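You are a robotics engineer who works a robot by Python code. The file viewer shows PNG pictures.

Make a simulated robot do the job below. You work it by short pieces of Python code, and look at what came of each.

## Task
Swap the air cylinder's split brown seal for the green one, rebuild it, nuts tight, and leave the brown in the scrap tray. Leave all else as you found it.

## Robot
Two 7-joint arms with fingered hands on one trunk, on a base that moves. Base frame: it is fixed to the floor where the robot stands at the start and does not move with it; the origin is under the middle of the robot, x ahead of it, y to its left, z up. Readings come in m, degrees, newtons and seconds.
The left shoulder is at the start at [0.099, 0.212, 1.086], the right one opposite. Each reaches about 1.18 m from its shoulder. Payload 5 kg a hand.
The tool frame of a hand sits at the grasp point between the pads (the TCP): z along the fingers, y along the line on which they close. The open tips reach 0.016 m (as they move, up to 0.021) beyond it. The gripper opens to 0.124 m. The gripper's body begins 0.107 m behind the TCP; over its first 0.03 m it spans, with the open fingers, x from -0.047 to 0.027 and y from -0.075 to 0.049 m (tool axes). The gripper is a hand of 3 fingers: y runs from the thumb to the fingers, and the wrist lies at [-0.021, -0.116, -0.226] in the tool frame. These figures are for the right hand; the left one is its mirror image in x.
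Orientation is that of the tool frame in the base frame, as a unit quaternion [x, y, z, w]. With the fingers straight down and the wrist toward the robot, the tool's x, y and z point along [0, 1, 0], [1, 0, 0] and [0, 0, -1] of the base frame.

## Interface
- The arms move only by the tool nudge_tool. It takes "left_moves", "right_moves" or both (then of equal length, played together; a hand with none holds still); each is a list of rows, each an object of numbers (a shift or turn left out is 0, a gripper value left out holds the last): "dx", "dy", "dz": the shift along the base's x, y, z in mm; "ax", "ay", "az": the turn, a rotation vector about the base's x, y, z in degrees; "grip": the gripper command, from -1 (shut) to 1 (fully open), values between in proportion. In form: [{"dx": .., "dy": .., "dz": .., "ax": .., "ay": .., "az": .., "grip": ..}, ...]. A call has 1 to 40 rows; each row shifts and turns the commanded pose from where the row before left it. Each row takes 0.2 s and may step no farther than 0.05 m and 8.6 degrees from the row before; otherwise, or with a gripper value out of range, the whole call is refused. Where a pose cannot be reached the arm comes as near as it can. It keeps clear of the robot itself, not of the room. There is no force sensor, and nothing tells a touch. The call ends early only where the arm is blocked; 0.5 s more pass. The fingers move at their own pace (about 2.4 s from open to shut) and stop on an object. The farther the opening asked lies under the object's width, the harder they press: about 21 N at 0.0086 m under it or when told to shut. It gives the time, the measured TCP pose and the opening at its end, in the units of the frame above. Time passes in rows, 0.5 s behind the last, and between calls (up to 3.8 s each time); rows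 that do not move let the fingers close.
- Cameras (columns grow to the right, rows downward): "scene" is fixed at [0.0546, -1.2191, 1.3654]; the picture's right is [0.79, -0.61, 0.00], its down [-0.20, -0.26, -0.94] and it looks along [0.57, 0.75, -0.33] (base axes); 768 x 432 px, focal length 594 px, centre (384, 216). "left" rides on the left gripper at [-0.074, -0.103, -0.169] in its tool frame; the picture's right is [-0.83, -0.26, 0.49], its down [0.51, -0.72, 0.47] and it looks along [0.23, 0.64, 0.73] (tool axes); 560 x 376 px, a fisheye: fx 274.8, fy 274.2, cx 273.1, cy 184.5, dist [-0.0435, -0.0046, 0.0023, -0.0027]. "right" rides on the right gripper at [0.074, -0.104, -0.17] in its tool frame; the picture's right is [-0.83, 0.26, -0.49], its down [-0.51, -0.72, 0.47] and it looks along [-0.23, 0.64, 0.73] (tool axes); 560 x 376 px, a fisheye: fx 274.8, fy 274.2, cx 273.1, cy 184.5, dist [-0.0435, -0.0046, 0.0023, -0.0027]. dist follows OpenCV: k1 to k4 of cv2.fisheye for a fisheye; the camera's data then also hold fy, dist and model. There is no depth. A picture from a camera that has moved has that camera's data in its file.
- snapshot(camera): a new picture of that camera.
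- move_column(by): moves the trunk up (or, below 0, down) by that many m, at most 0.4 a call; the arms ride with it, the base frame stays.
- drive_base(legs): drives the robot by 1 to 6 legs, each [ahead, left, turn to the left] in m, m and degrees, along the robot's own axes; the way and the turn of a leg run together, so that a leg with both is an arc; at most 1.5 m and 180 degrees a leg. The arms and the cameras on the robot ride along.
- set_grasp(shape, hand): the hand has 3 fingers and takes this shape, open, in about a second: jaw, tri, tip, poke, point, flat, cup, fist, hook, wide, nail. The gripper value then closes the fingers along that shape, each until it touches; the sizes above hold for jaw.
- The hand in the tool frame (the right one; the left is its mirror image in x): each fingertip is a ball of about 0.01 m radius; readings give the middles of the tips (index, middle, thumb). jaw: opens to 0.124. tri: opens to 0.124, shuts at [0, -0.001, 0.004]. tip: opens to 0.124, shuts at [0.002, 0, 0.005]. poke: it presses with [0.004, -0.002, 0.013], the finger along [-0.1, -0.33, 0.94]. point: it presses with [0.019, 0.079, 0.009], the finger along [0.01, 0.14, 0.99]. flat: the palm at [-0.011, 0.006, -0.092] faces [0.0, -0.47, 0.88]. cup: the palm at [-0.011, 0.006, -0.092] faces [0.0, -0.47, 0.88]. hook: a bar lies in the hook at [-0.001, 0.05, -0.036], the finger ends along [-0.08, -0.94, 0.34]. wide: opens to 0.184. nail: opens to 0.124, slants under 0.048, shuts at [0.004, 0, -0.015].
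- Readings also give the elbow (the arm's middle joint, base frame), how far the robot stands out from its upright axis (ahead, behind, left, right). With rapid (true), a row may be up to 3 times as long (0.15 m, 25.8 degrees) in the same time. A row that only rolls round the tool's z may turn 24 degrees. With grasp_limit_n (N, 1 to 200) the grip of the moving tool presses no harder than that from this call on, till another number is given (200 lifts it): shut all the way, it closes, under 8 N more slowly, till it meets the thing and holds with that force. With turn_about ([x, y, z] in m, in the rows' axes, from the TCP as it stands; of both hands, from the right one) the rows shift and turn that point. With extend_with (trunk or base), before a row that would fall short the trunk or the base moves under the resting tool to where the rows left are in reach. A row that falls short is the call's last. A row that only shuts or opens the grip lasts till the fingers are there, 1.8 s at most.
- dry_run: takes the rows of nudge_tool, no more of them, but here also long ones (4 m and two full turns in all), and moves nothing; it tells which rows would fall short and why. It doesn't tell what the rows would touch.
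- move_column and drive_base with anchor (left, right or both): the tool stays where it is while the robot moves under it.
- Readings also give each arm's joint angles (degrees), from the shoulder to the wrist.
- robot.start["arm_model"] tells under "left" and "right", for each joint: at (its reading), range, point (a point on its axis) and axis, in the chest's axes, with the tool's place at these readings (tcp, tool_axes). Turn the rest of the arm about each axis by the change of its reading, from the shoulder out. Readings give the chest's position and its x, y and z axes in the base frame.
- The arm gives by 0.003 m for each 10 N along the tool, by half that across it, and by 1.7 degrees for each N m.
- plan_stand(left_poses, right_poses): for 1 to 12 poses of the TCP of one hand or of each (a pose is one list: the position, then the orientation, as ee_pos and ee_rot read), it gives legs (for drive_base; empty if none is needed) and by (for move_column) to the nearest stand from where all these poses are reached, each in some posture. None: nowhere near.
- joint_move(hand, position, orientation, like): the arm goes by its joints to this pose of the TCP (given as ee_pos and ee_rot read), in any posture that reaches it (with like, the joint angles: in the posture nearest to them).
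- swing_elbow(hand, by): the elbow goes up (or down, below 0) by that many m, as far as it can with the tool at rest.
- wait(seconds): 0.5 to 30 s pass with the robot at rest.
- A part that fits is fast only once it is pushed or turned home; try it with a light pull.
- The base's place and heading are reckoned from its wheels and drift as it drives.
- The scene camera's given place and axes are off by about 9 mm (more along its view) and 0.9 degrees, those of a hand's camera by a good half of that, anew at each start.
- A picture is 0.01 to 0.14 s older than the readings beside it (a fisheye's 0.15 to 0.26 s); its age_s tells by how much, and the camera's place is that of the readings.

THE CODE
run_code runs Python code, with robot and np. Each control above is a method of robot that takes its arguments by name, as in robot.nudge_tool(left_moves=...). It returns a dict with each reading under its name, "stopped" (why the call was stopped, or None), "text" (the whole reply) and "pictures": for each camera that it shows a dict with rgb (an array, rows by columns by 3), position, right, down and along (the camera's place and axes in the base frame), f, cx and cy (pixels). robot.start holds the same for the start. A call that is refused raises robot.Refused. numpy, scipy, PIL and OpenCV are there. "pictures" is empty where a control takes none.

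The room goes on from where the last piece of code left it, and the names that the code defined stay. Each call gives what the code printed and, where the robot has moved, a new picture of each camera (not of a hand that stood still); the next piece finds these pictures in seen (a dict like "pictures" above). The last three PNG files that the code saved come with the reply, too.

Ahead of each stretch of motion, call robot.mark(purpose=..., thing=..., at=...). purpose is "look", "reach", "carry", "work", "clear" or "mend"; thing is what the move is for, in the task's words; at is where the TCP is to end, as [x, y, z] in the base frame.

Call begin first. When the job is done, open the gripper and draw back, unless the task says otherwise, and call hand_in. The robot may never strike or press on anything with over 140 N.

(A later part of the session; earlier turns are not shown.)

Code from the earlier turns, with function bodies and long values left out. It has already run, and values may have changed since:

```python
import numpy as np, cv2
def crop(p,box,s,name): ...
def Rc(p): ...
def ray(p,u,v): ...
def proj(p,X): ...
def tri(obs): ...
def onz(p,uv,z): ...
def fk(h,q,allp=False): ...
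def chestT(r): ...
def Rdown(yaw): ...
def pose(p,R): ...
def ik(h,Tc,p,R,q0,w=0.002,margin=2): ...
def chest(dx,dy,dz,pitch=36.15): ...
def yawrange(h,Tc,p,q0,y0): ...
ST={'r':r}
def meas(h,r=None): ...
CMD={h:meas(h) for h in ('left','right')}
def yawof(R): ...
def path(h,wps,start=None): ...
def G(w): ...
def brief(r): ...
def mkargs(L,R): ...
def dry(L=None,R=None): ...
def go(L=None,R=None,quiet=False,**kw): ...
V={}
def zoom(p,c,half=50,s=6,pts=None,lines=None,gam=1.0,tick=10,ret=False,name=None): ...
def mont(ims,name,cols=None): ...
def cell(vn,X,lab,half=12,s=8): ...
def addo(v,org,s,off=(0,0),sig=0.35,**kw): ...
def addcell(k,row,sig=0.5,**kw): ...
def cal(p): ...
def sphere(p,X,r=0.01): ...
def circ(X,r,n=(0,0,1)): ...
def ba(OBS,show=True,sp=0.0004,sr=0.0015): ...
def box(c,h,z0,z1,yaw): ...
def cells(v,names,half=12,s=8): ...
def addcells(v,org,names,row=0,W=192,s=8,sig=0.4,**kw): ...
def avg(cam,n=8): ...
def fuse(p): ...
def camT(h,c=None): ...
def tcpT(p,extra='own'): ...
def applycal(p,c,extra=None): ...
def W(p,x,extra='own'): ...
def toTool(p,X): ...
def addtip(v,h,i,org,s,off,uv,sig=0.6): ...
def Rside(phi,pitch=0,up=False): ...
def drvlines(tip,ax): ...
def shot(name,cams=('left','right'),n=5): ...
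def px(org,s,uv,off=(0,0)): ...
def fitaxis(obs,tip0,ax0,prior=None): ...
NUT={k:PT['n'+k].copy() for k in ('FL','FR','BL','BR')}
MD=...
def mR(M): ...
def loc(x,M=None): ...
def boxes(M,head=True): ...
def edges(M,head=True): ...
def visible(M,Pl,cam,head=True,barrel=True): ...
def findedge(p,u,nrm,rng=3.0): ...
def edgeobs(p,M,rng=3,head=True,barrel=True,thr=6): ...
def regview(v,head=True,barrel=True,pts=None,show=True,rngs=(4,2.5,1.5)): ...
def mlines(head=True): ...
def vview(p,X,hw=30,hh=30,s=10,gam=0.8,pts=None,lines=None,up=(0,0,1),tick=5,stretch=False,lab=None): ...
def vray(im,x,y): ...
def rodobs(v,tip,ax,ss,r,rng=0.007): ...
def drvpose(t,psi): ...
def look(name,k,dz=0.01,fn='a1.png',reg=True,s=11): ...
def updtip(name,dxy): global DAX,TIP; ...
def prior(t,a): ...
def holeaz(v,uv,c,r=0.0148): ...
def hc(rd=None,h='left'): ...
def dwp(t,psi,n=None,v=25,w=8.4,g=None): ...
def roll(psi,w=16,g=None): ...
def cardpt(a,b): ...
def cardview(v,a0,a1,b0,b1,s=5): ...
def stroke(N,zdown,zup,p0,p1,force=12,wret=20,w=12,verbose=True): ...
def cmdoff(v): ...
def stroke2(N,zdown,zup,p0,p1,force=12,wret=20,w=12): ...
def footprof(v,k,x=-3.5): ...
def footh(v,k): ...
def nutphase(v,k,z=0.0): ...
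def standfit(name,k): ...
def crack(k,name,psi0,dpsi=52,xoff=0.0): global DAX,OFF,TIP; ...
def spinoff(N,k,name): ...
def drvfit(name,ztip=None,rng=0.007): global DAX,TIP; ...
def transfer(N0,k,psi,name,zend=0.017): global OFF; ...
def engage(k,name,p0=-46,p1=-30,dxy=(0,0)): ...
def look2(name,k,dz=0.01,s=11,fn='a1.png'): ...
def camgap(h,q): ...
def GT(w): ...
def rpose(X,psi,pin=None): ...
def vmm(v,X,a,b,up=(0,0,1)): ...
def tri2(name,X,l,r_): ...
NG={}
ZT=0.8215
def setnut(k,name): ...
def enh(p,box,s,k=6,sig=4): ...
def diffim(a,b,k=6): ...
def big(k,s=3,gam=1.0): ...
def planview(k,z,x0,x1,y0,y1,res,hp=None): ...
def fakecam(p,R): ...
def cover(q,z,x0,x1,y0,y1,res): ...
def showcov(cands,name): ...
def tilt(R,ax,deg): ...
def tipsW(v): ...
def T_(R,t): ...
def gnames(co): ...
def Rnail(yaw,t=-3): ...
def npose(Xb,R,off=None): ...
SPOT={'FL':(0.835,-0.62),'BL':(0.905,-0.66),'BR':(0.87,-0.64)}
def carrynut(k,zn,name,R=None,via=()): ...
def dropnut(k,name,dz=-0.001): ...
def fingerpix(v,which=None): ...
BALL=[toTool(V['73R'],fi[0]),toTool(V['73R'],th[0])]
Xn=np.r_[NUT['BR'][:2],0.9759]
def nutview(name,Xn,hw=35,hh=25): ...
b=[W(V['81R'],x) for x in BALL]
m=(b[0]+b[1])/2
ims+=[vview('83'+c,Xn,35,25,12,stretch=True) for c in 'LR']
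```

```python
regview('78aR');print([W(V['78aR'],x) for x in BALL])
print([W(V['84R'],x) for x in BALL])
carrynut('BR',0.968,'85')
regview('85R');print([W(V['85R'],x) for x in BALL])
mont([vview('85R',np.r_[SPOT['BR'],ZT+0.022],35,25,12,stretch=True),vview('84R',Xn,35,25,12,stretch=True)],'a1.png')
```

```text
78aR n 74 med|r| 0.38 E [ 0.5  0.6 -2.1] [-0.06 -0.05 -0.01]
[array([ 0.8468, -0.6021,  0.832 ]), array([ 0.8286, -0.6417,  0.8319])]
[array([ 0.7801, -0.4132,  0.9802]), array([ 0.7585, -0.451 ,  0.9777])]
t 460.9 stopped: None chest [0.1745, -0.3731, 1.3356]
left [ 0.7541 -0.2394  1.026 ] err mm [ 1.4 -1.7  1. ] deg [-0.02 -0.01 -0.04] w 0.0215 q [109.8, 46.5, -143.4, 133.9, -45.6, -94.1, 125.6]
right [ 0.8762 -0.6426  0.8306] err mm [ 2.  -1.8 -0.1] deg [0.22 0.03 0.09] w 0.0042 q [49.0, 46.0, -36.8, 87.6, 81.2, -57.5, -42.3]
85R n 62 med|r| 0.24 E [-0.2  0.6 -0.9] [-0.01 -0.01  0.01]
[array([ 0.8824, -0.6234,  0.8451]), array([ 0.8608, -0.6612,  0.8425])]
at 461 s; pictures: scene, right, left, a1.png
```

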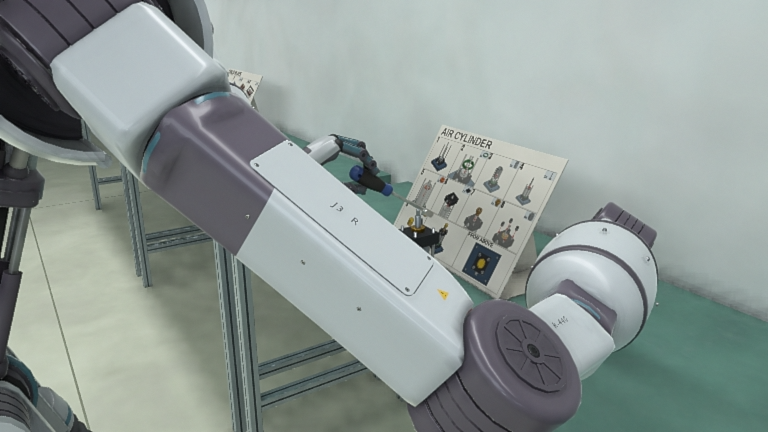

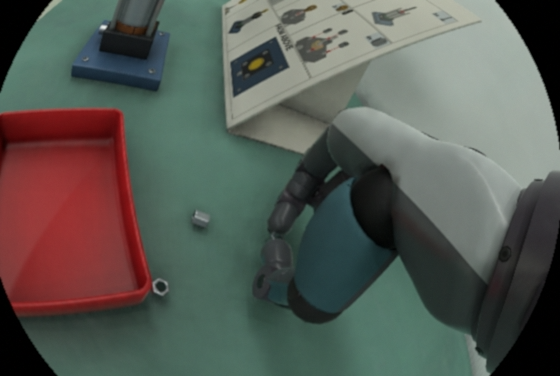

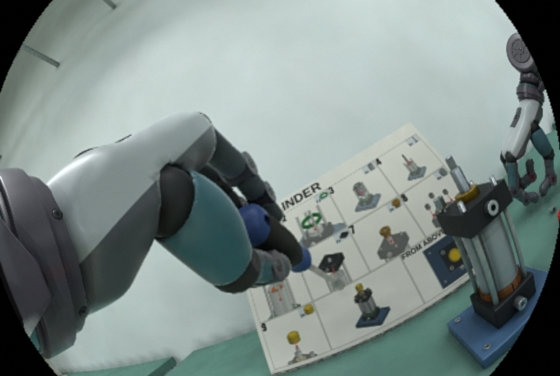

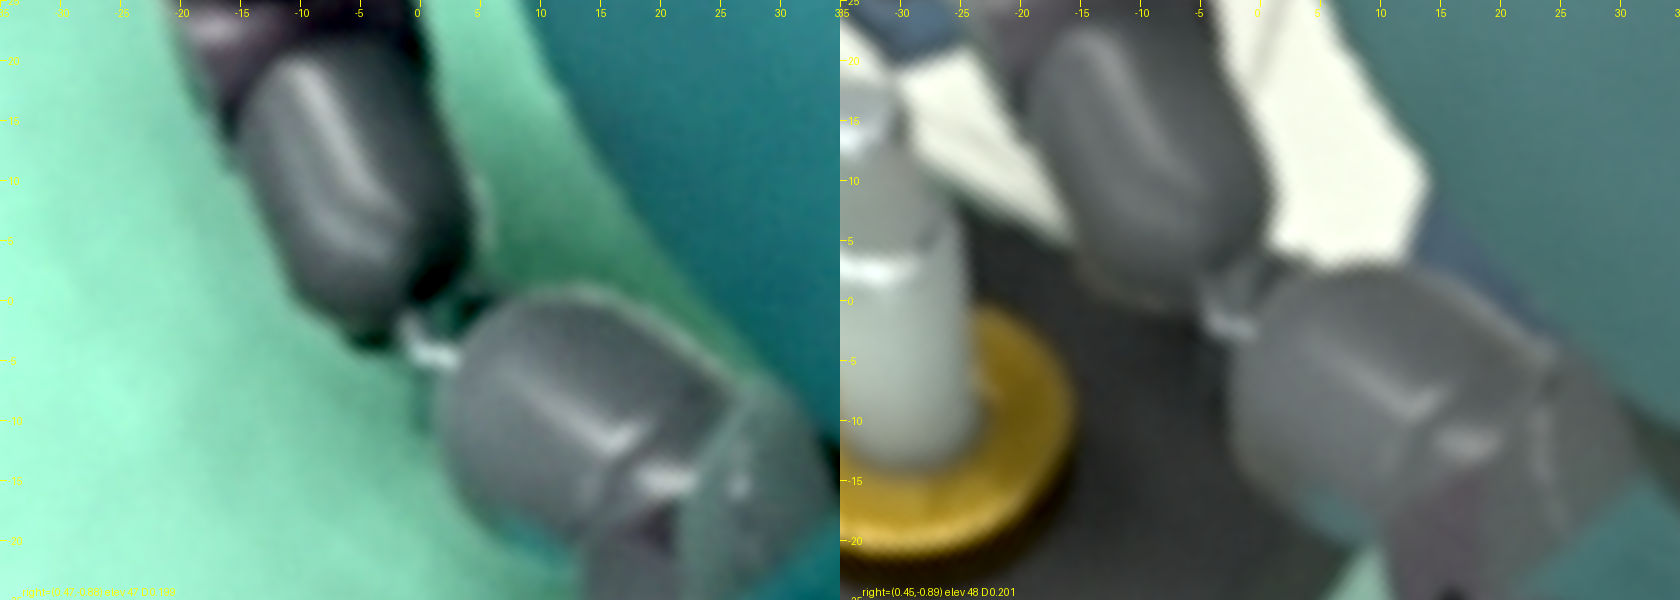

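```python
ims=dropnut('BR','86',dz=0.001)
regview('86aR');print([W(V['86aR'],x) for x in BALL])
mont(ims,'a1.png',2)
```

```text
t 461.8 stopped: None chest [0.1744, -0.3732, 1.3355]
left [ 0.7539 -0.2394  1.0259] err mm [ 1.2 -1.7  0.9] deg [-0.02 -0.01 -0.04] w 0.0215 q [109.7, 46.5, -143.4, 133.9, -45.6, -94.1, 125.6]
right [ 0.8752 -0.6428  0.8188] err mm [ 1.  -2.  -0.9] deg [0.22 0.03 0.09] w 0.0042 q [48.6, 45.5, -36.9, 86.8, 81.2, -56.9, -43.2]
t 463.4 stopped: None chest [0.1744, -0.3732, 1.3355]
left [ 0.7539 -0.2394  1.0259] err mm [ 1.2 -1.7  0.9] deg [-0.02 -0.01 -0.04] w 0.0215 q [109.7, 46.5, -143.4, 133.9, -45.6, -94.1, 125.6]
right [ 0.8751 -0.6426  0.8189] err mm [ 0.9 -1.8 -0.8] deg [0.22 0.03 0.09] w 0.0229 q [48.6, 45.5, -36.9, 86.8, 81.1, -56.9, -43.2]
86aR n 63 med|r| 0.22 E [ 1.2  0.3 -1.6] [-0.04 -0.03 -0.04]
[array([ 0.8829, -0.6237,  0.8335]), array([ 0.8613, -0.6615,  0.831 ])]
at 464 s; pictures: scene, right, a1.png
```

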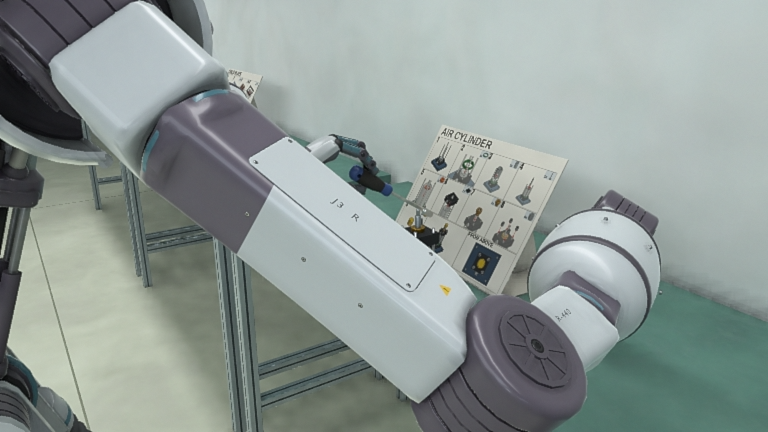

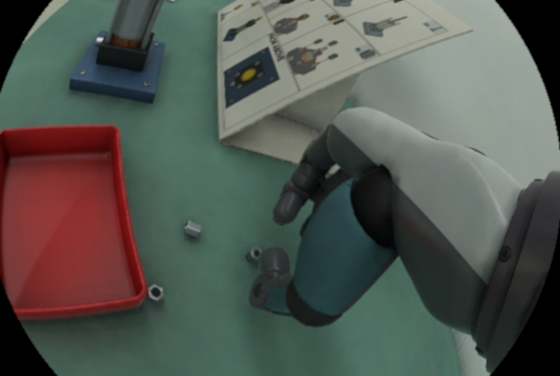

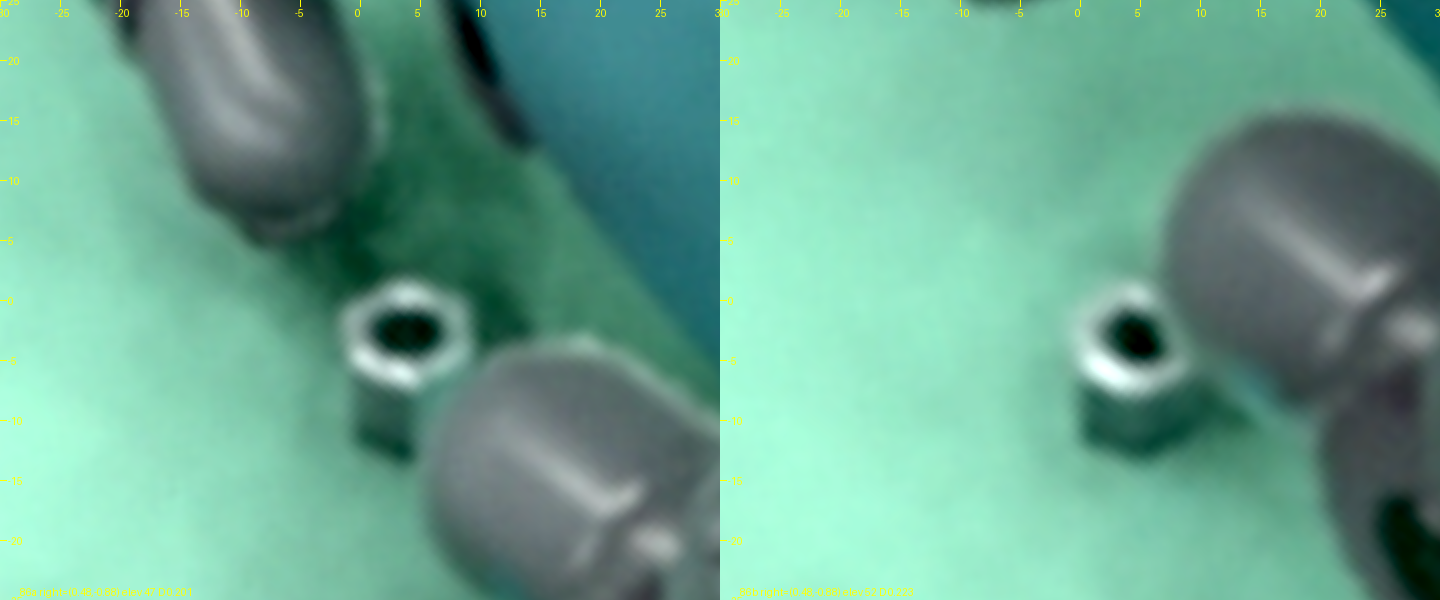

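```python
Rb=Rnail(90,-4.5);Xn=np.r_[NUT['BL'][:2],0.9759]
pg=npose(Xn+[0,0,0.0005],Rb,np.array([0.0012,0.0015,-0.0005]))
robot.mark(purpose="reach",thing="nut",at=list(pg))
go(R=[dict(p=[0.84,-0.58,0.97],v=42),dict(p=[0.785,-0.43,1.02],R=Rb,v=38),dict(p=pg+[0.002,0,0.035],n=1),dict(p=pg+[0,0,0.016],n=2),dict(p=pg+[0,0,0.008],n=1),dict(n=2)])
shot('87');regview('87L');regview('87R')
mont(nutview('87',Xn),'a1.png')
```

```text
t 467.5 stopped: None chest [0.1742, -0.3734, 1.3359]
left [ 0.7539 -0.2395  1.026 ] err mm [ 1.2 -1.8  1. ] deg [ 0.01 -0.05  0.08] w 0.0245 q [109.7, 46.5, -143.4, 133.8, -45.6, -94.1, 125.6]
right [ 0.7749 -0.3916  0.9685] err mm [ 0.2  0.2 -1.2] deg [0.09 0.22 0.24] w 0.023 q [62.5, 33.6, -47.0, 103.5, 82.8, -77.0, -38.9]
87L n 98 med|r| 0.26 E [-1.4  1.3  1.4] [-0.03  0.09 -0.07]
87R n 80 med|r| 0.28 E [0.3 3.4 0.5] [-0.12  0.05 -0.02]
ballmid [ 0.7725 -0.391   0.9833] dz 0.0013033481556853355
at 468 s; pictures: scene, right, left, a1.png
```

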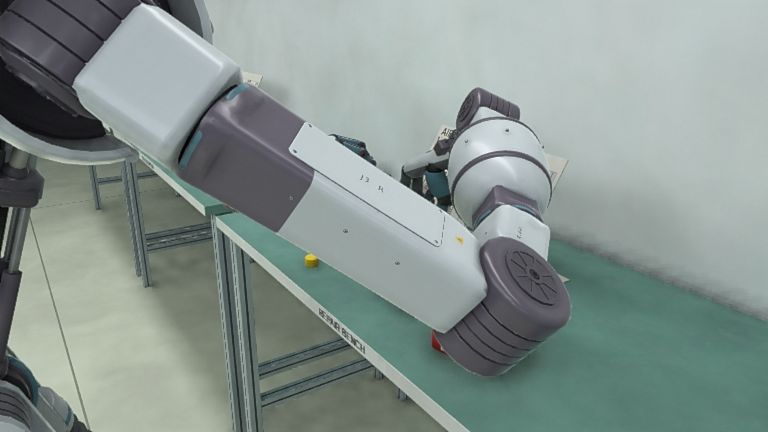

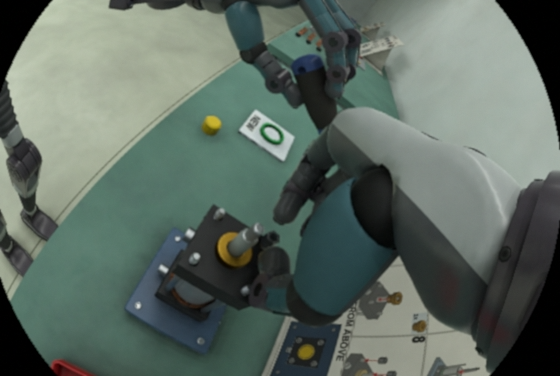

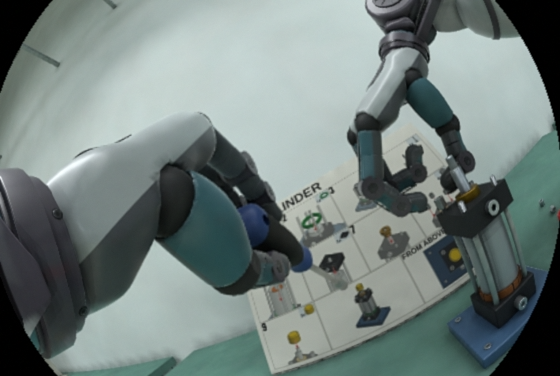

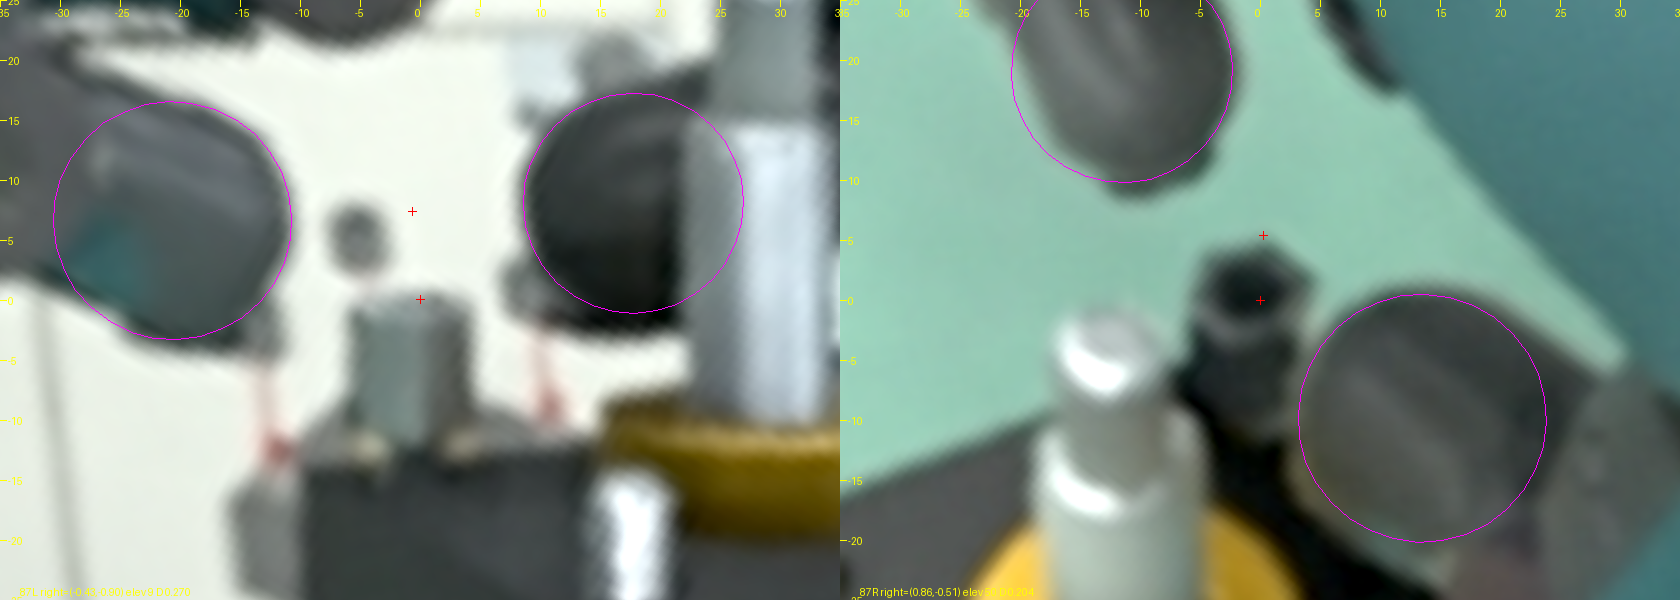

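```python
go(R=[dict(d=[-0.0007,0.0006,-0.0071],n=2),dict(n=1)],quiet=True)
shot('88');regview('88L');regview('88R');ims=nutview('88',Xn)
NG['BL']=CMD['right']
b=[W(V['88R'],x) for x in BALL];m=(b[0]+b[1])/2
if np.linalg.norm(m[:2]-[0.7718,-0.3904])<0.0016 and abs(m[2]-0.9757)<0.0011:
    go(R=[dict(n=1,g=-1)],grasp_limit_n=5)
    robot.mark(purpose="carry",thing="nut",at=list(CMD['right'][0]+[0,0,0.003]))
    go(R=[dict(d=[0,0,0.003],n=1),dict(n=1)]);print(ST['r']['right_fingertips'])
    shot('89');regview('89L');regview('89R');print([W(V['89R'],x) for x in BALL])
    ims+=[vview('89'+c,Xn,35,25,12,stretch=True) for c in 'LR']
mont(ims,'a1.png',2)
mont([zoom(V[k],(290,250),(70,55),6) for k in ('71L','88L')],'a2.png')
```

```text
88L n 98 med|r| 0.26 E [-1.4  1.   1.6] [-0.05  0.08 -0.06]
88R n 81 med|r| 0.27 E [-0.1  3.1  1.1] [-0.13  0.13 -0.01]
ballmid [ 0.7719 -0.3906  0.9789] dz 0.001262893673757759
at 468 s; pictures: scene, right, a1.png, a2.png
```

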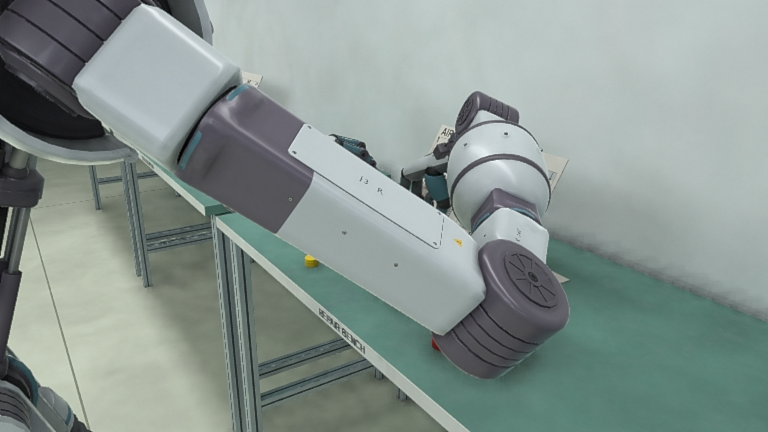

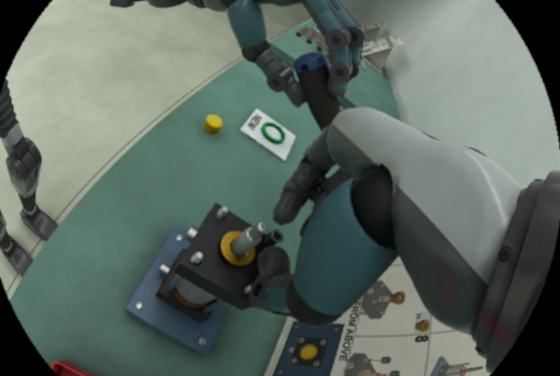

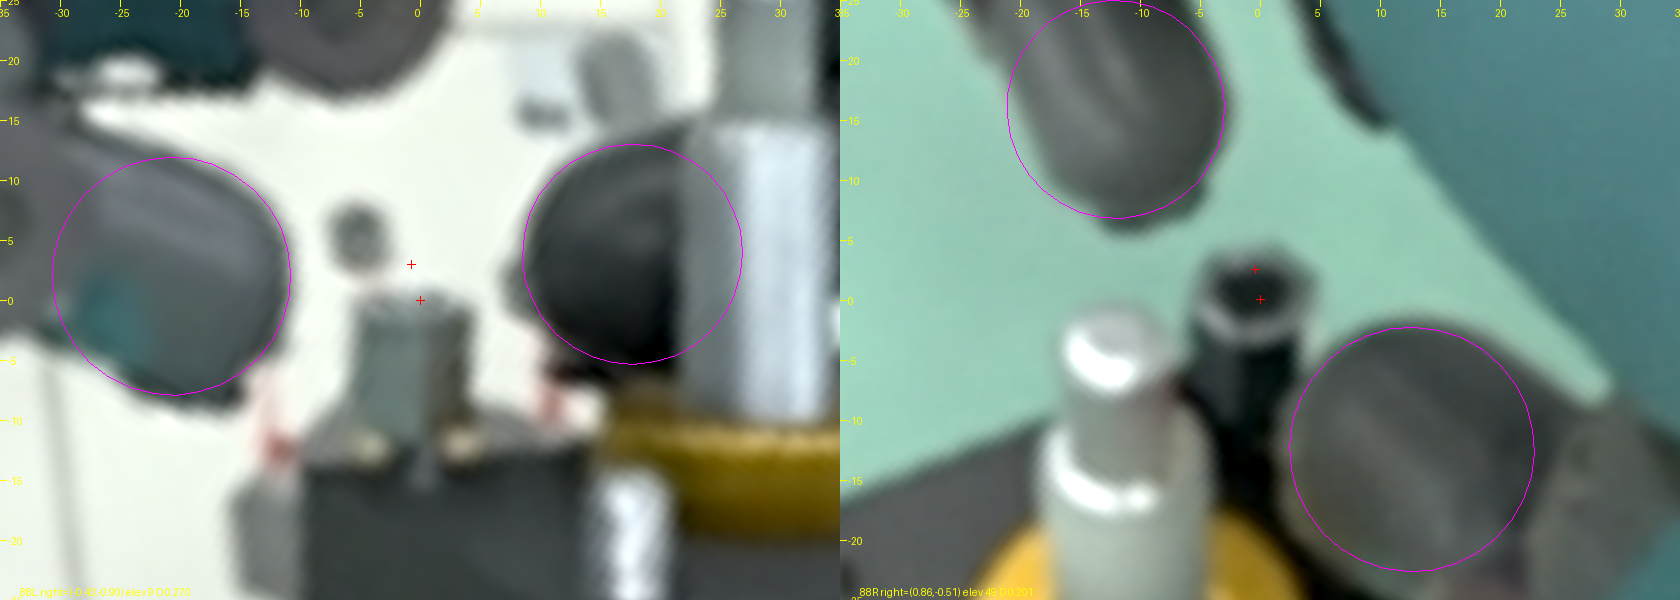

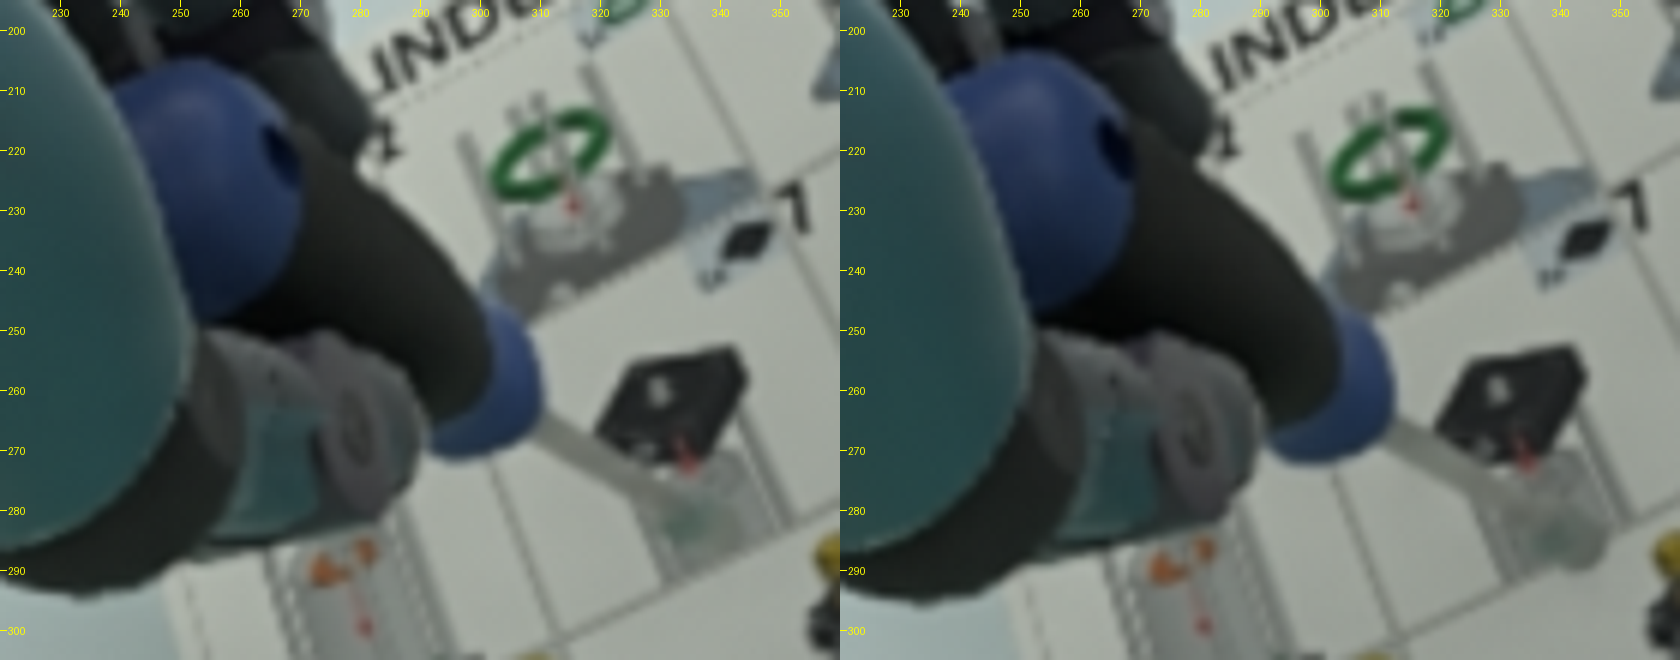

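```python
brief(ST['r']);print(ST['r']['right_fingertips'],V['87R']['read']['right_fingertips'])
Xb=np.r_[NUT['BR'][:2],0.9759]
mont([vview(n_+c,Xb,45,35,9,stretch=True,lab=n_+c,pts=[np.r_[NUT['BR'][:2],0.9685]]) for n_ in('87','88') for c in 'LR'],'a1.png',2)
```

```text
t 468.3 stopped: None chest [0.1742, -0.3732, 1.3358]
left [ 0.7539 -0.2394  1.0258] err mm [ 1.2 -1.7  0.8] deg [-0.02 -0.01 -0.04] w 0.0245 q [109.7, 46.5, -143.4, 133.8, -45.6, -94.1, 125.6]
right [ 0.7756 -0.3917  0.9633] err mm [ 1.6 -0.5  0.7] deg [-0.03  0.22  0.24] w 0.023 q [62.0, 33.6, -47.2, 103.4, 82.5, -76.6, -39.2]
[[0.0051, 0.0222, -0.0144], [-0.013, -0.005, -0.0567], [0.0028, -0.0222, -0.0162]] [[0.0051, 0.0222, -0.0144], [-0.013, -0.005, -0.0567], [0.0028, -0.0222, -0.0162]]
at 468 s; pictures: a1.png
```

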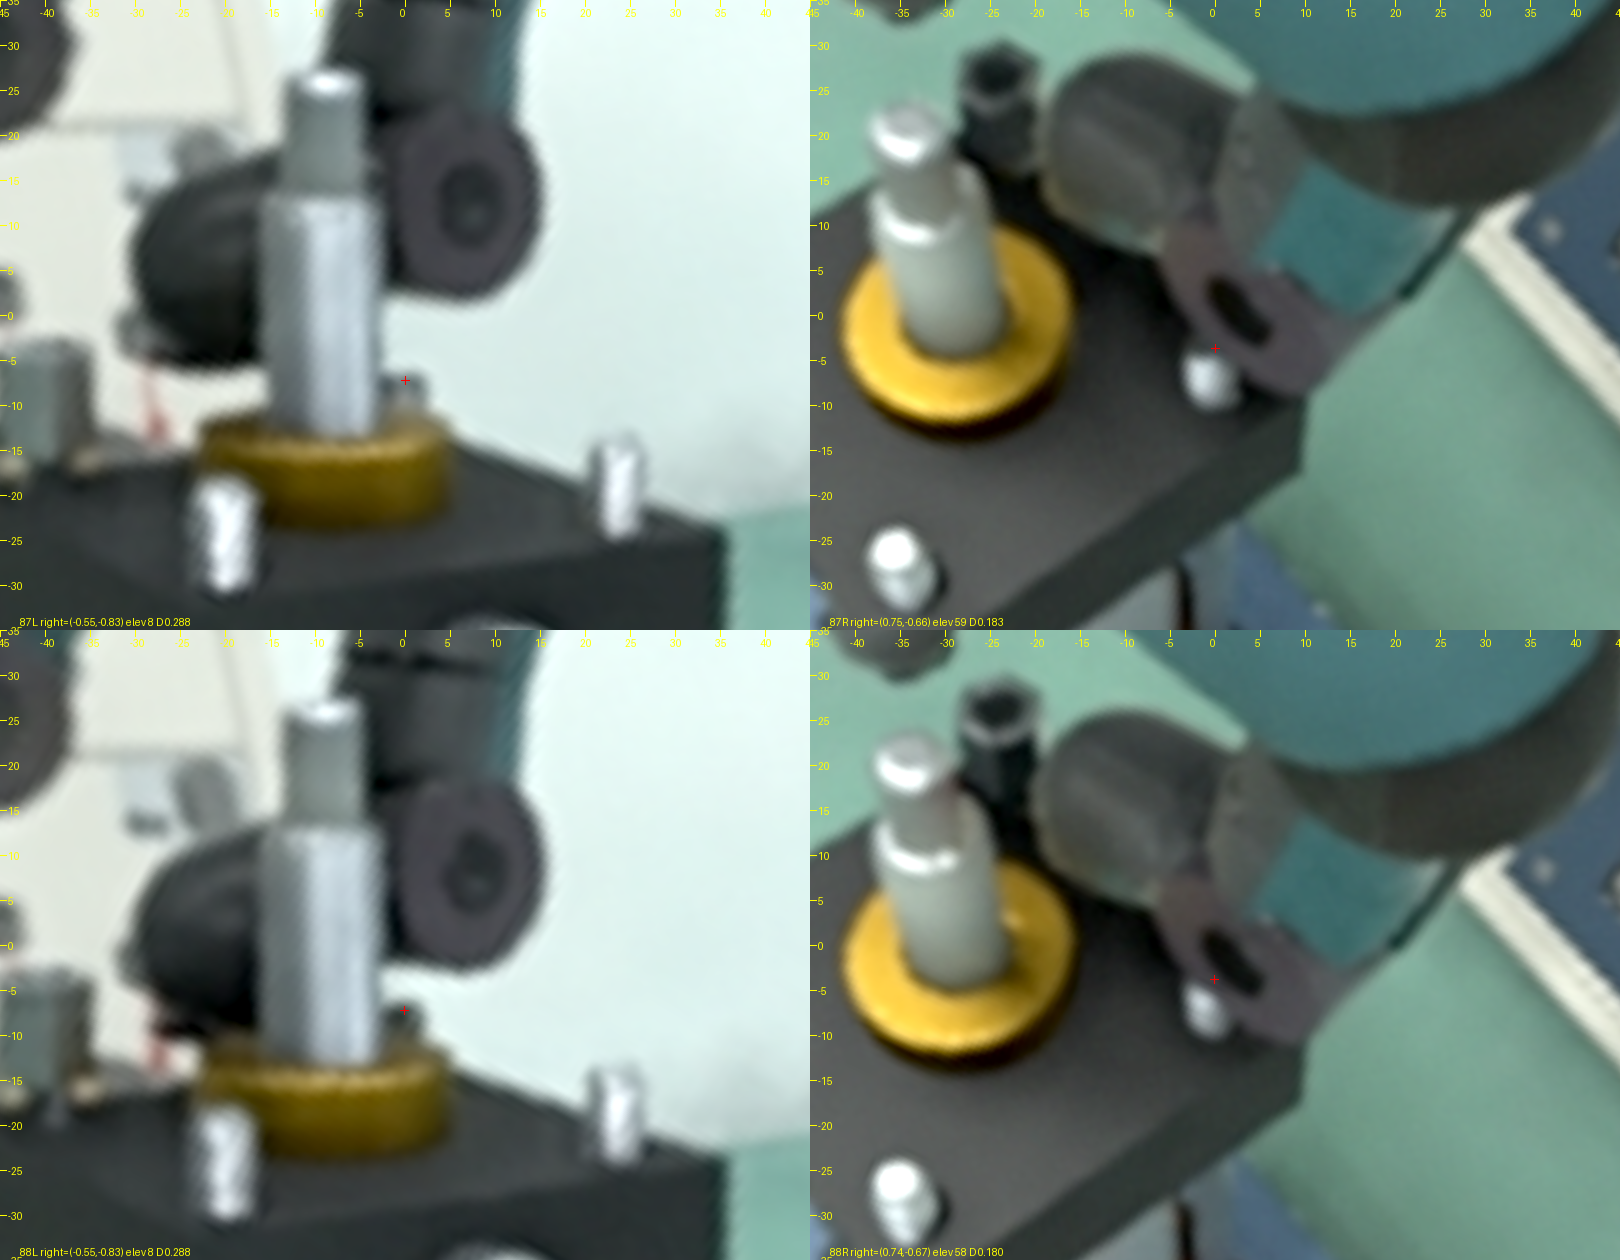

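```python
go(R=[dict(d=[0,0,-0.0024],n=1),dict(n=1)])
shot('88b');regview('88bL');regview('88bR');ims=nutview('88b',Xn)
NG['BL']=CMD['right']
b=[W(V['88bR'],x) for x in BALL];m=(b[0]+b[1])/2
if np.linalg.norm(m[:2]-[0.7718,-0.3904])<0.0016 and abs(m[2]-0.9754)<0.0013:
    go(R=[dict(n=1,g=-1)],grasp_limit_n=5)
    robot.mark(purpose="carry",thing="nut",at=list(CMD['right'][0]+[0,0,0.003]))
    go(R=[dict(d=[0,0,0.003],n=1),dict(n=1)]);print(ST['r']['right_fingertips'])
    shot('89');regview('89L');regview('89R');print([W(V['89R'],x) for x in BALL])
    ims+=[vview('89'+c,Xn,35,25,12,stretch=True) for c in 'LR']
mont(ims,'a1.png',2)
```

```text
t 469.1 stopped: None chest [0.1741, -0.3731, 1.3359]
left [ 0.7538 -0.2394  1.0258] err mm [ 1.1 -1.7  0.8] deg [-0.02 -0.01 -0.04] w 0.0245 q [109.7, 46.5, -143.4, 133.8, -45.6, -94.1, 125.7]
right [ 0.7739 -0.3924  0.9608] err mm [-0.1 -1.2  0.6] deg [-0.14  0.33  0.24] w 0.0229 q [62.0, 33.6, -47.3, 103.3, 82.4, -76.6, -39.3]
88bL n 96 med|r| 0.24 E [-1.3  1.   1.7] [-0.03  0.08 -0.06]
88bR n 78 med|r| 0.24 E [-0.7  3.7 -0.3] [-0.04  0.07 -0.03]
ballmid [ 0.7711 -0.3911  0.9759] dz 0.0012267633994776928
t 470.9 stopped: None chest [0.1743, -0.3731, 1.3358]
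left [ 0.7539 -0.2393  1.0259] err mm [ 1.2 -1.6  0.9] deg [-0.02 -0.01 -0.04] w 0.0245 q [109.7, 46.5, -143.4, 133.8, -45.6, -94.1, 125.6]
right [ 0.7745 -0.3923  0.9611] err mm [ 0.5 -1.1  0.9] deg [-0.03  0.33  0.24] w 0.0068 q [61.9, 33.6, -47.2, 103.3, 82.4, -76.5, -39.3]
t 471.5 stopped: None chest [0.1742, -0.3733, 1.3359]
left [ 0.754  -0.2395  1.026 ] err mm [ 1.3 -1.8  1. ] deg [-0.02 -0.01 -0.04] w 0.0245 q [109.7, 46.5, -143.4, 133.8, -45.6, -94.1, 125.6]
right [ 0.7756 -0.3918  0.9635] err mm [ 1.6 -0.6  0.3] deg [-0.03  0.33  0.24] w 0.0063 q [62.1, 33.6, -47.2, 103.5, 82.5, -76.7, -39.1]
[[0.006, 0.012, -0.0149], [-0.0137, -0.0042, -0.0689], [0.0032, -0.0138, -0.0164]]
89L n 95 med|r| 0.22 E [-1.3  1.   1.3] [-0.04  0.09 -0.06]
89R n 66 med|r| 0.11 E [-1.8  2.9 -0.3] [ 0.02  0.02 -0.06]
[array([ 0.7694, -0.3699,  0.9792]), array([ 0.772 , -0.4134,  0.9778])]
at 471 s; pictures: scene, right, a1.png
```

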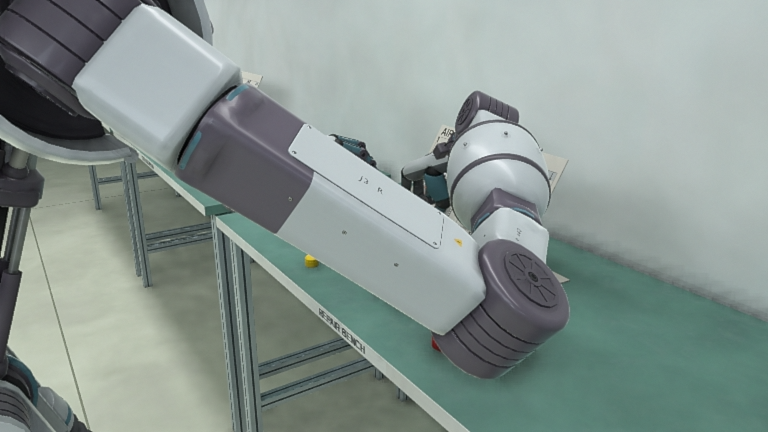

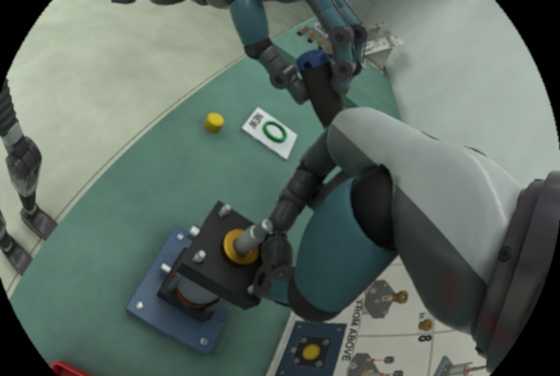

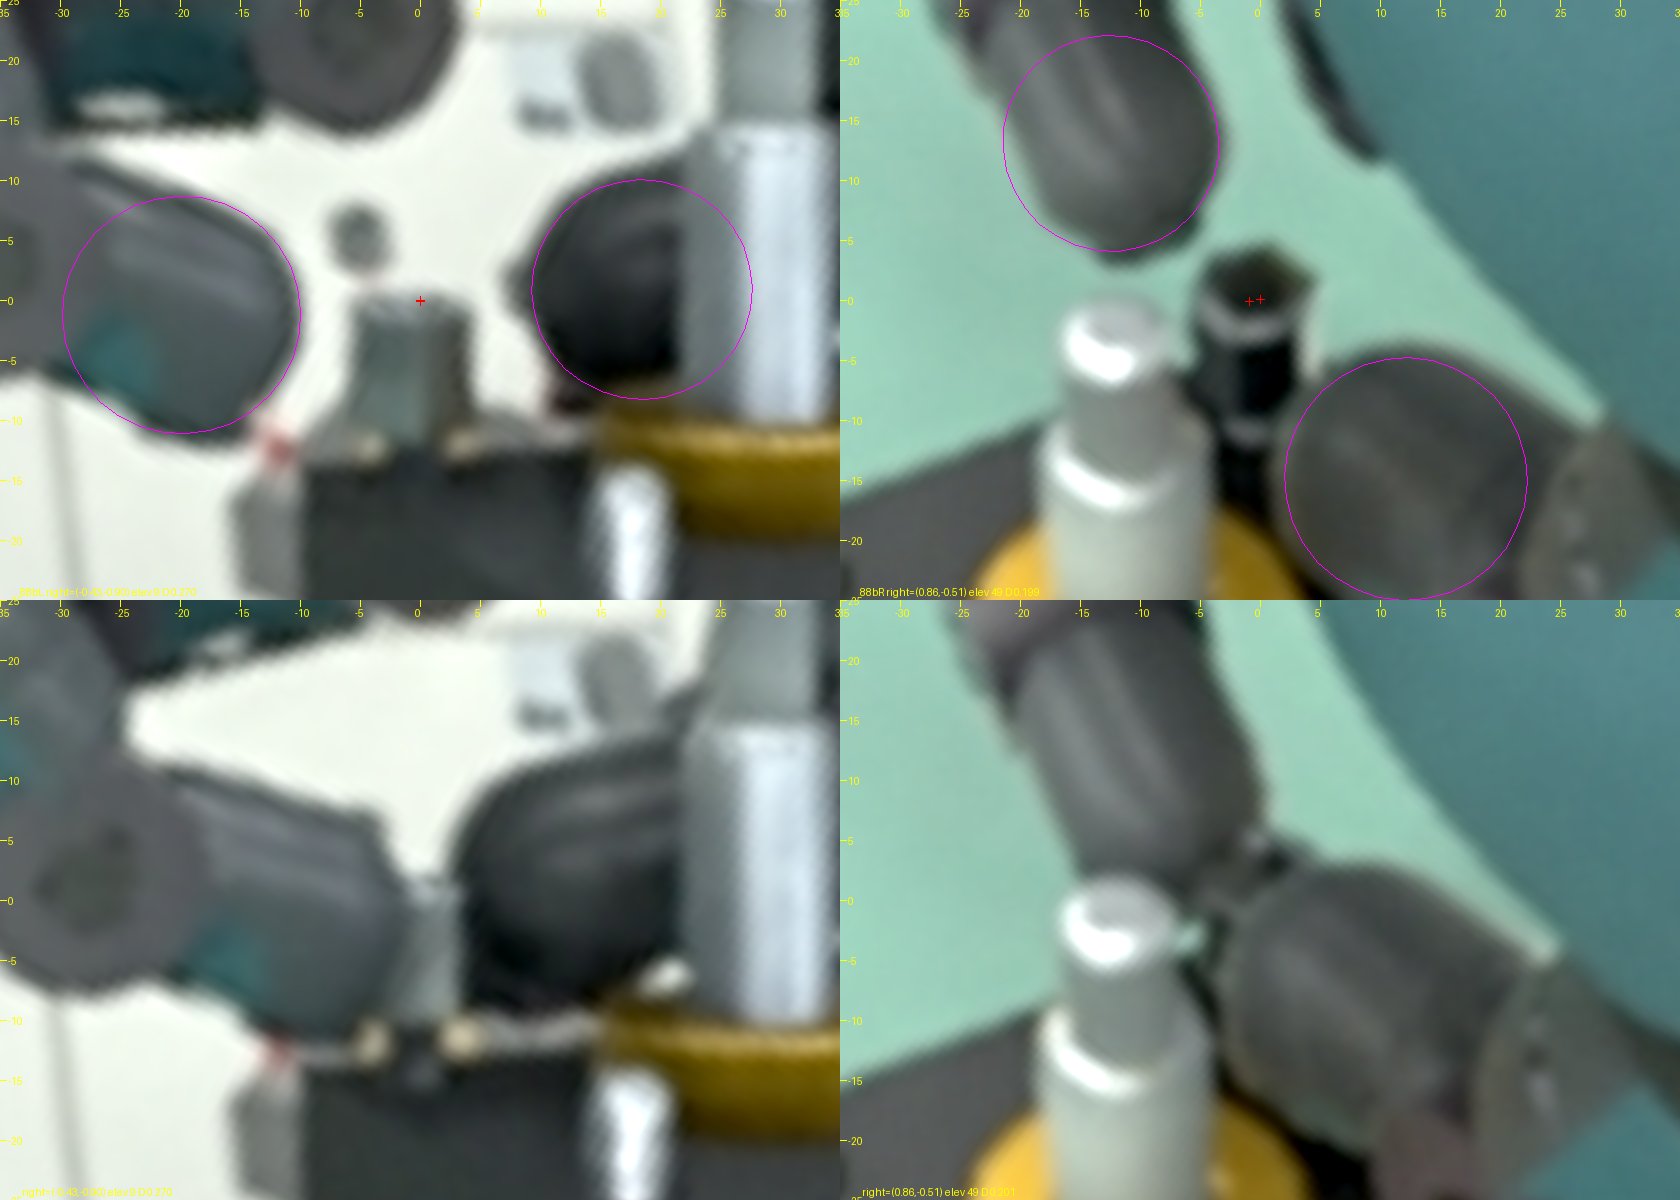

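```python
w_=carrynut('BL',0.9665,'90',R=Rnail(66,-4.5),via=[dict(d=[0.012,-0.02,0.002],n=1)])
regview('90R');b=[W(V['90R'],x) for x in BALL];m=(b[0]+b[1])/2;print(m)
ims=[vview('90R',np.r_[SPOT['BL'],ZT+0.022],30,25,12,stretch=True)]
gap=m[2]-0.0119-ZT;print('gap',gap)
if w_>0.003 and 0.008<gap<0.016:
    ims+=dropnut('BL','91',dz=0.012-gap-0.0005)
mont(ims,'a1.png',2)
```

```text
t 476.1 stopped: None chest [0.1742, -0.3733, 1.336]
left [ 0.754  -0.2396  1.0262] err mm [ 1.3 -1.9  1.2] deg [ 0.01 -0.05  0.08] w 0.0218 q [109.7, 46.5, -143.4, 133.8, -45.6, -94.1, 125.6]
right [ 0.9094 -0.6618  0.8291] err mm [ 0.3 -1.3 -1.1] deg [-0.05  0.02  0.21] w 0.0065 q [55.5, 41.8, -37.8, 75.9, 86.3, -65.9, -57.2]
90R n 59 med|r| 0.43 E [ 1.1 -0.2 -0.5] [ 0.01  0.01 -0.06]
[ 0.9071 -0.6632  0.8437]
gap 0.010269708643707465
t 477.0 stopped: None chest [0.1742, -0.3732, 1.3359]
left [ 0.7539 -0.2394  1.0259] err mm [ 1.2 -1.7  0.9] deg [-0.02 -0.01 -0.04] w 0.0218 q [109.7, 46.5, -143.4, 133.8, -45.6, -94.1, 125.6]
right [ 0.9109 -0.6627  0.8203] err mm [ 1.8 -2.2  0.8] deg [-0.16  0.04  0.32] w 0.0065 q [55.2, 41.4, -37.8, 75.1, 86.2, -65.5, -58.0]
t 478.5 stopped: None chest [0.1742, -0.3732, 1.3359]
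left [ 0.7539 -0.2394  1.0259] err mm [ 1.2 -1.7  0.9] deg [-0.02 -0.01 -0.04] w 0.0218 q [109.7, 46.5, -143.4, 133.8, -45.6, -94.1, 125.6]
right [ 0.9109 -0.6627  0.8204] err mm [ 1.8 -2.2  0.9] deg [-0.16  0.04  0.32] w 0.0218 q [55.2, 41.4, -37.8, 75.1, 86.2, -65.5, -57.9]
at 479 s; pictures: scene, right, a1.png
```

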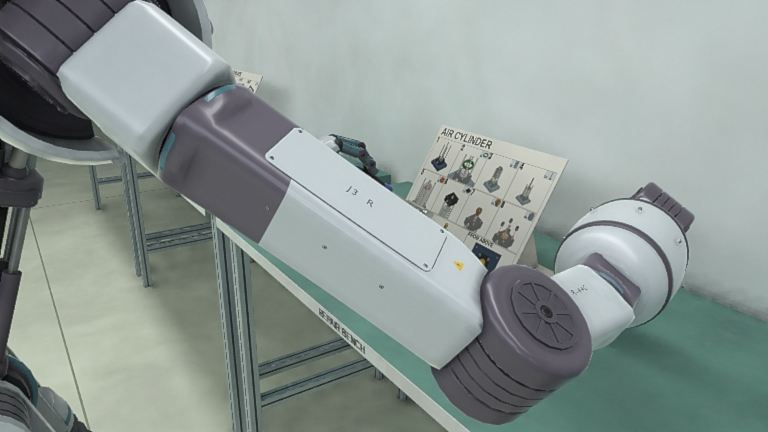

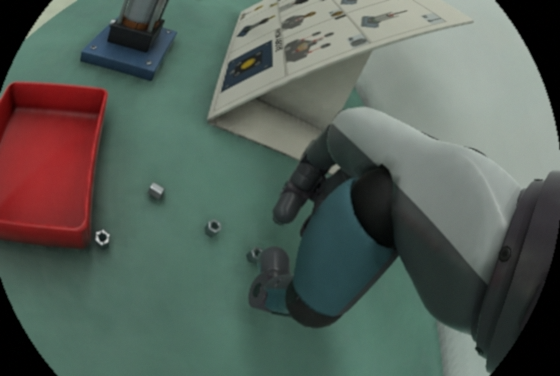

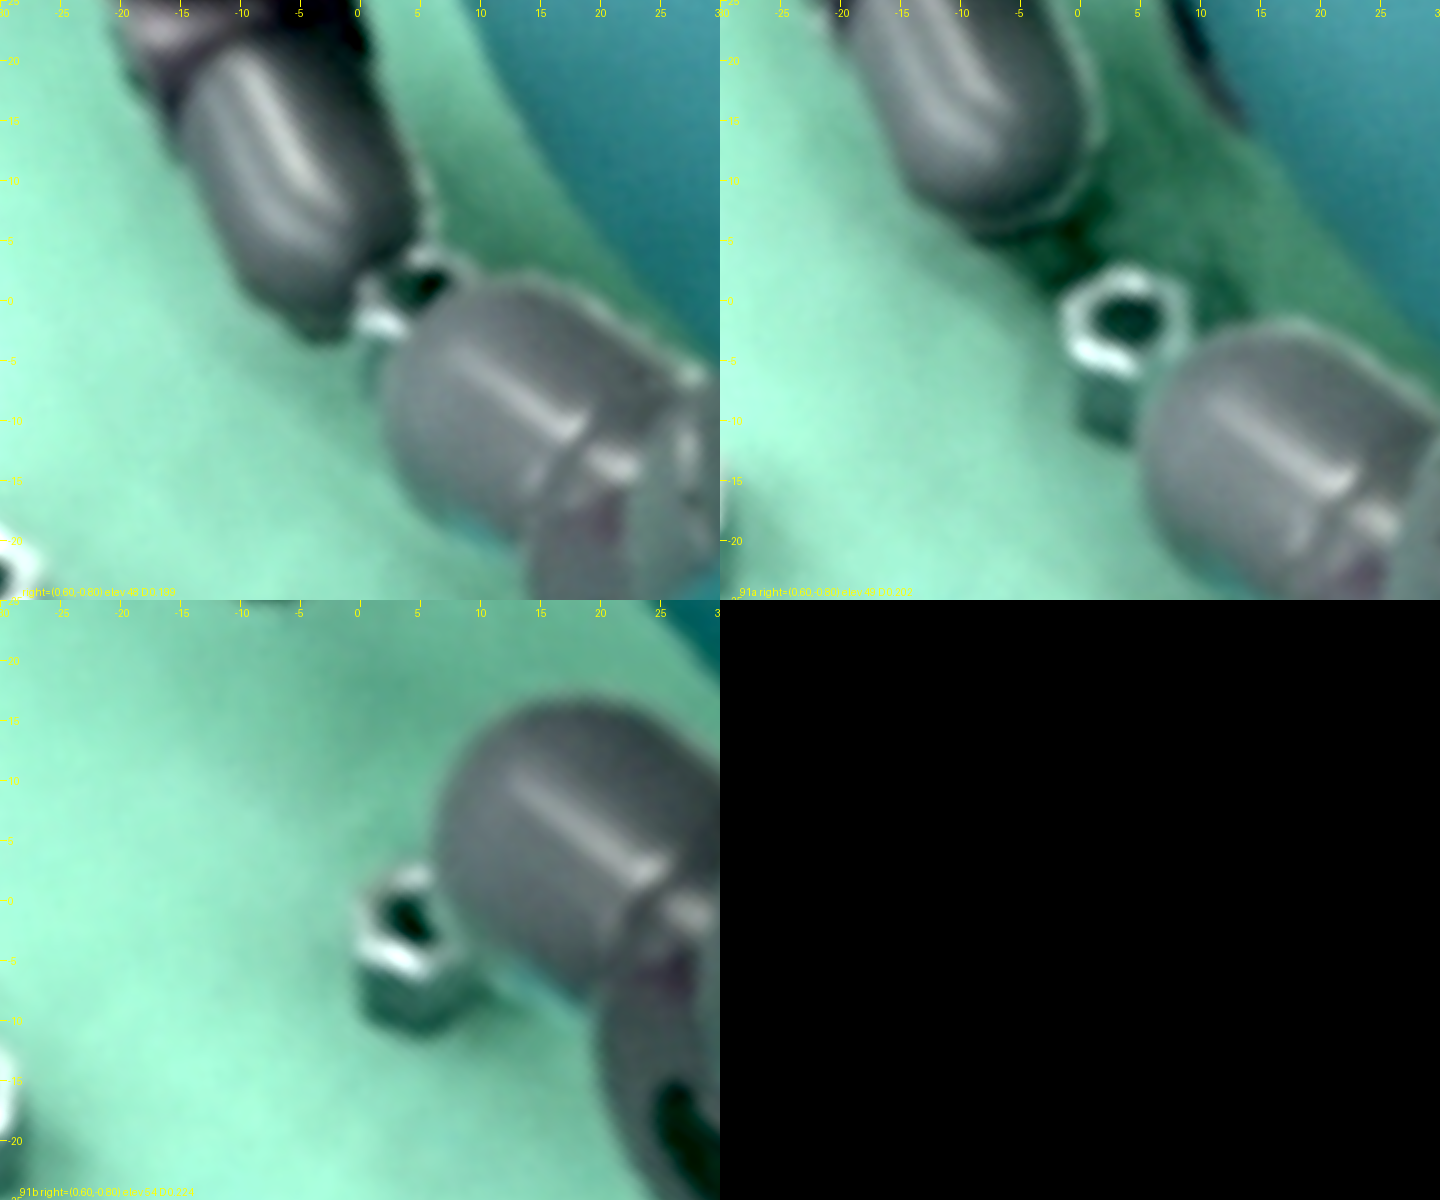

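```python
print(MD)
AX=np.array([0.7494,-0.4109]);Rh=Rdown(85.9)
ph=np.r_[AX,0.954]-Rh.apply([-0.002,0,0])-np.array([0.0008,0.0015,-0.0005])
robot.mark(purpose="reach",thing="head",at=list(ph))
go(R=[dict(p=[0.86,-0.60,0.97],v=42),dict(p=[0.78,-0.46,1.04],R=Rh,v=40),dict(p=np.r_[ph[:2],1.04],n=2)],quiet=True)
ST['r']=robot.set_grasp(shape='jaw',hand='right')
go(R=[dict(p=ph+[0,0,0.02],g=GT(0.080),n=4),dict(p=ph,n=2),dict(n=1)],grasp_limit_n=200)
print(ST['r']['right_fingertips'])
shot('92');regview('92L');regview('92R')
def tipsR(v): return [W(V[v+'R'],x) for x in np.array(V[v+'R']['read']['right_fingertips'])]
print(tipsR('92'))
Xh=np.r_[AX,0.95]
mont([vview('92'+c,Xh,70,55,6,stretch=True,lines=[sphere(V['92'+c],x,0.0095) for x in tipsR('92')]) for c in 'LR'],'a1.png')
```

```text
{'cx': np.float64(0.7493702246895134), 'cy': np.float64(-0.4109386170685636), 'yaw': np.float64(-0.07185079272351765), 'pa': np.float64(0.04960011141817811), 'pb': np.float64(0.059690308186081946), 'z0': 0.822, 'z1': np.float64(0.8335614488995716), 'bh': 0.0285, 'z2': 0.856, 'hh': np.float64(0.028783174664469852), 'z3': np.float64(0.9389071960113995), 'z4': np.float64(0.9609351895955497)}
t 485.0 stopped: None chest [0.1744, -0.3732, 1.3356]
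left [ 0.7539 -0.2394  1.0258] err mm [ 1.2 -1.7  0.8] deg [-0.02 -0.01 -0.04] w 0.0219 q [109.7, 46.5, -143.4, 133.9, -45.6, -94.1, 125.6]
right [ 0.7487 -0.4148  0.9514] err mm [ 2.1 -2.5 -3.1] deg [0.02 0.57 0.09] w 0.0796 q [60.9, 37.2, -48.5, 109.0, 78.1, -76.9, -31.8]
[[0.0079, 0.0505, 0.0049], [-0.0157, 0.0497, 0.0048], [0.0002, -0.0509, 0.0029]]
92L n 106 med|r| 0.21 E [-1.5  0.9  1.9] [-0.03  0.08 -0.07]
92R n 69 med|r| 0.21 E [-1.4  3.4  1.1] [-0.03  0.1  -0.  ]
[array([ 0.7436, -0.3601,  0.9485]), array([ 0.7671, -0.3626,  0.9483]), array([ 0.7442, -0.4618,  0.9506])]
at 485 s; pictures: scene, right, a1.png
```

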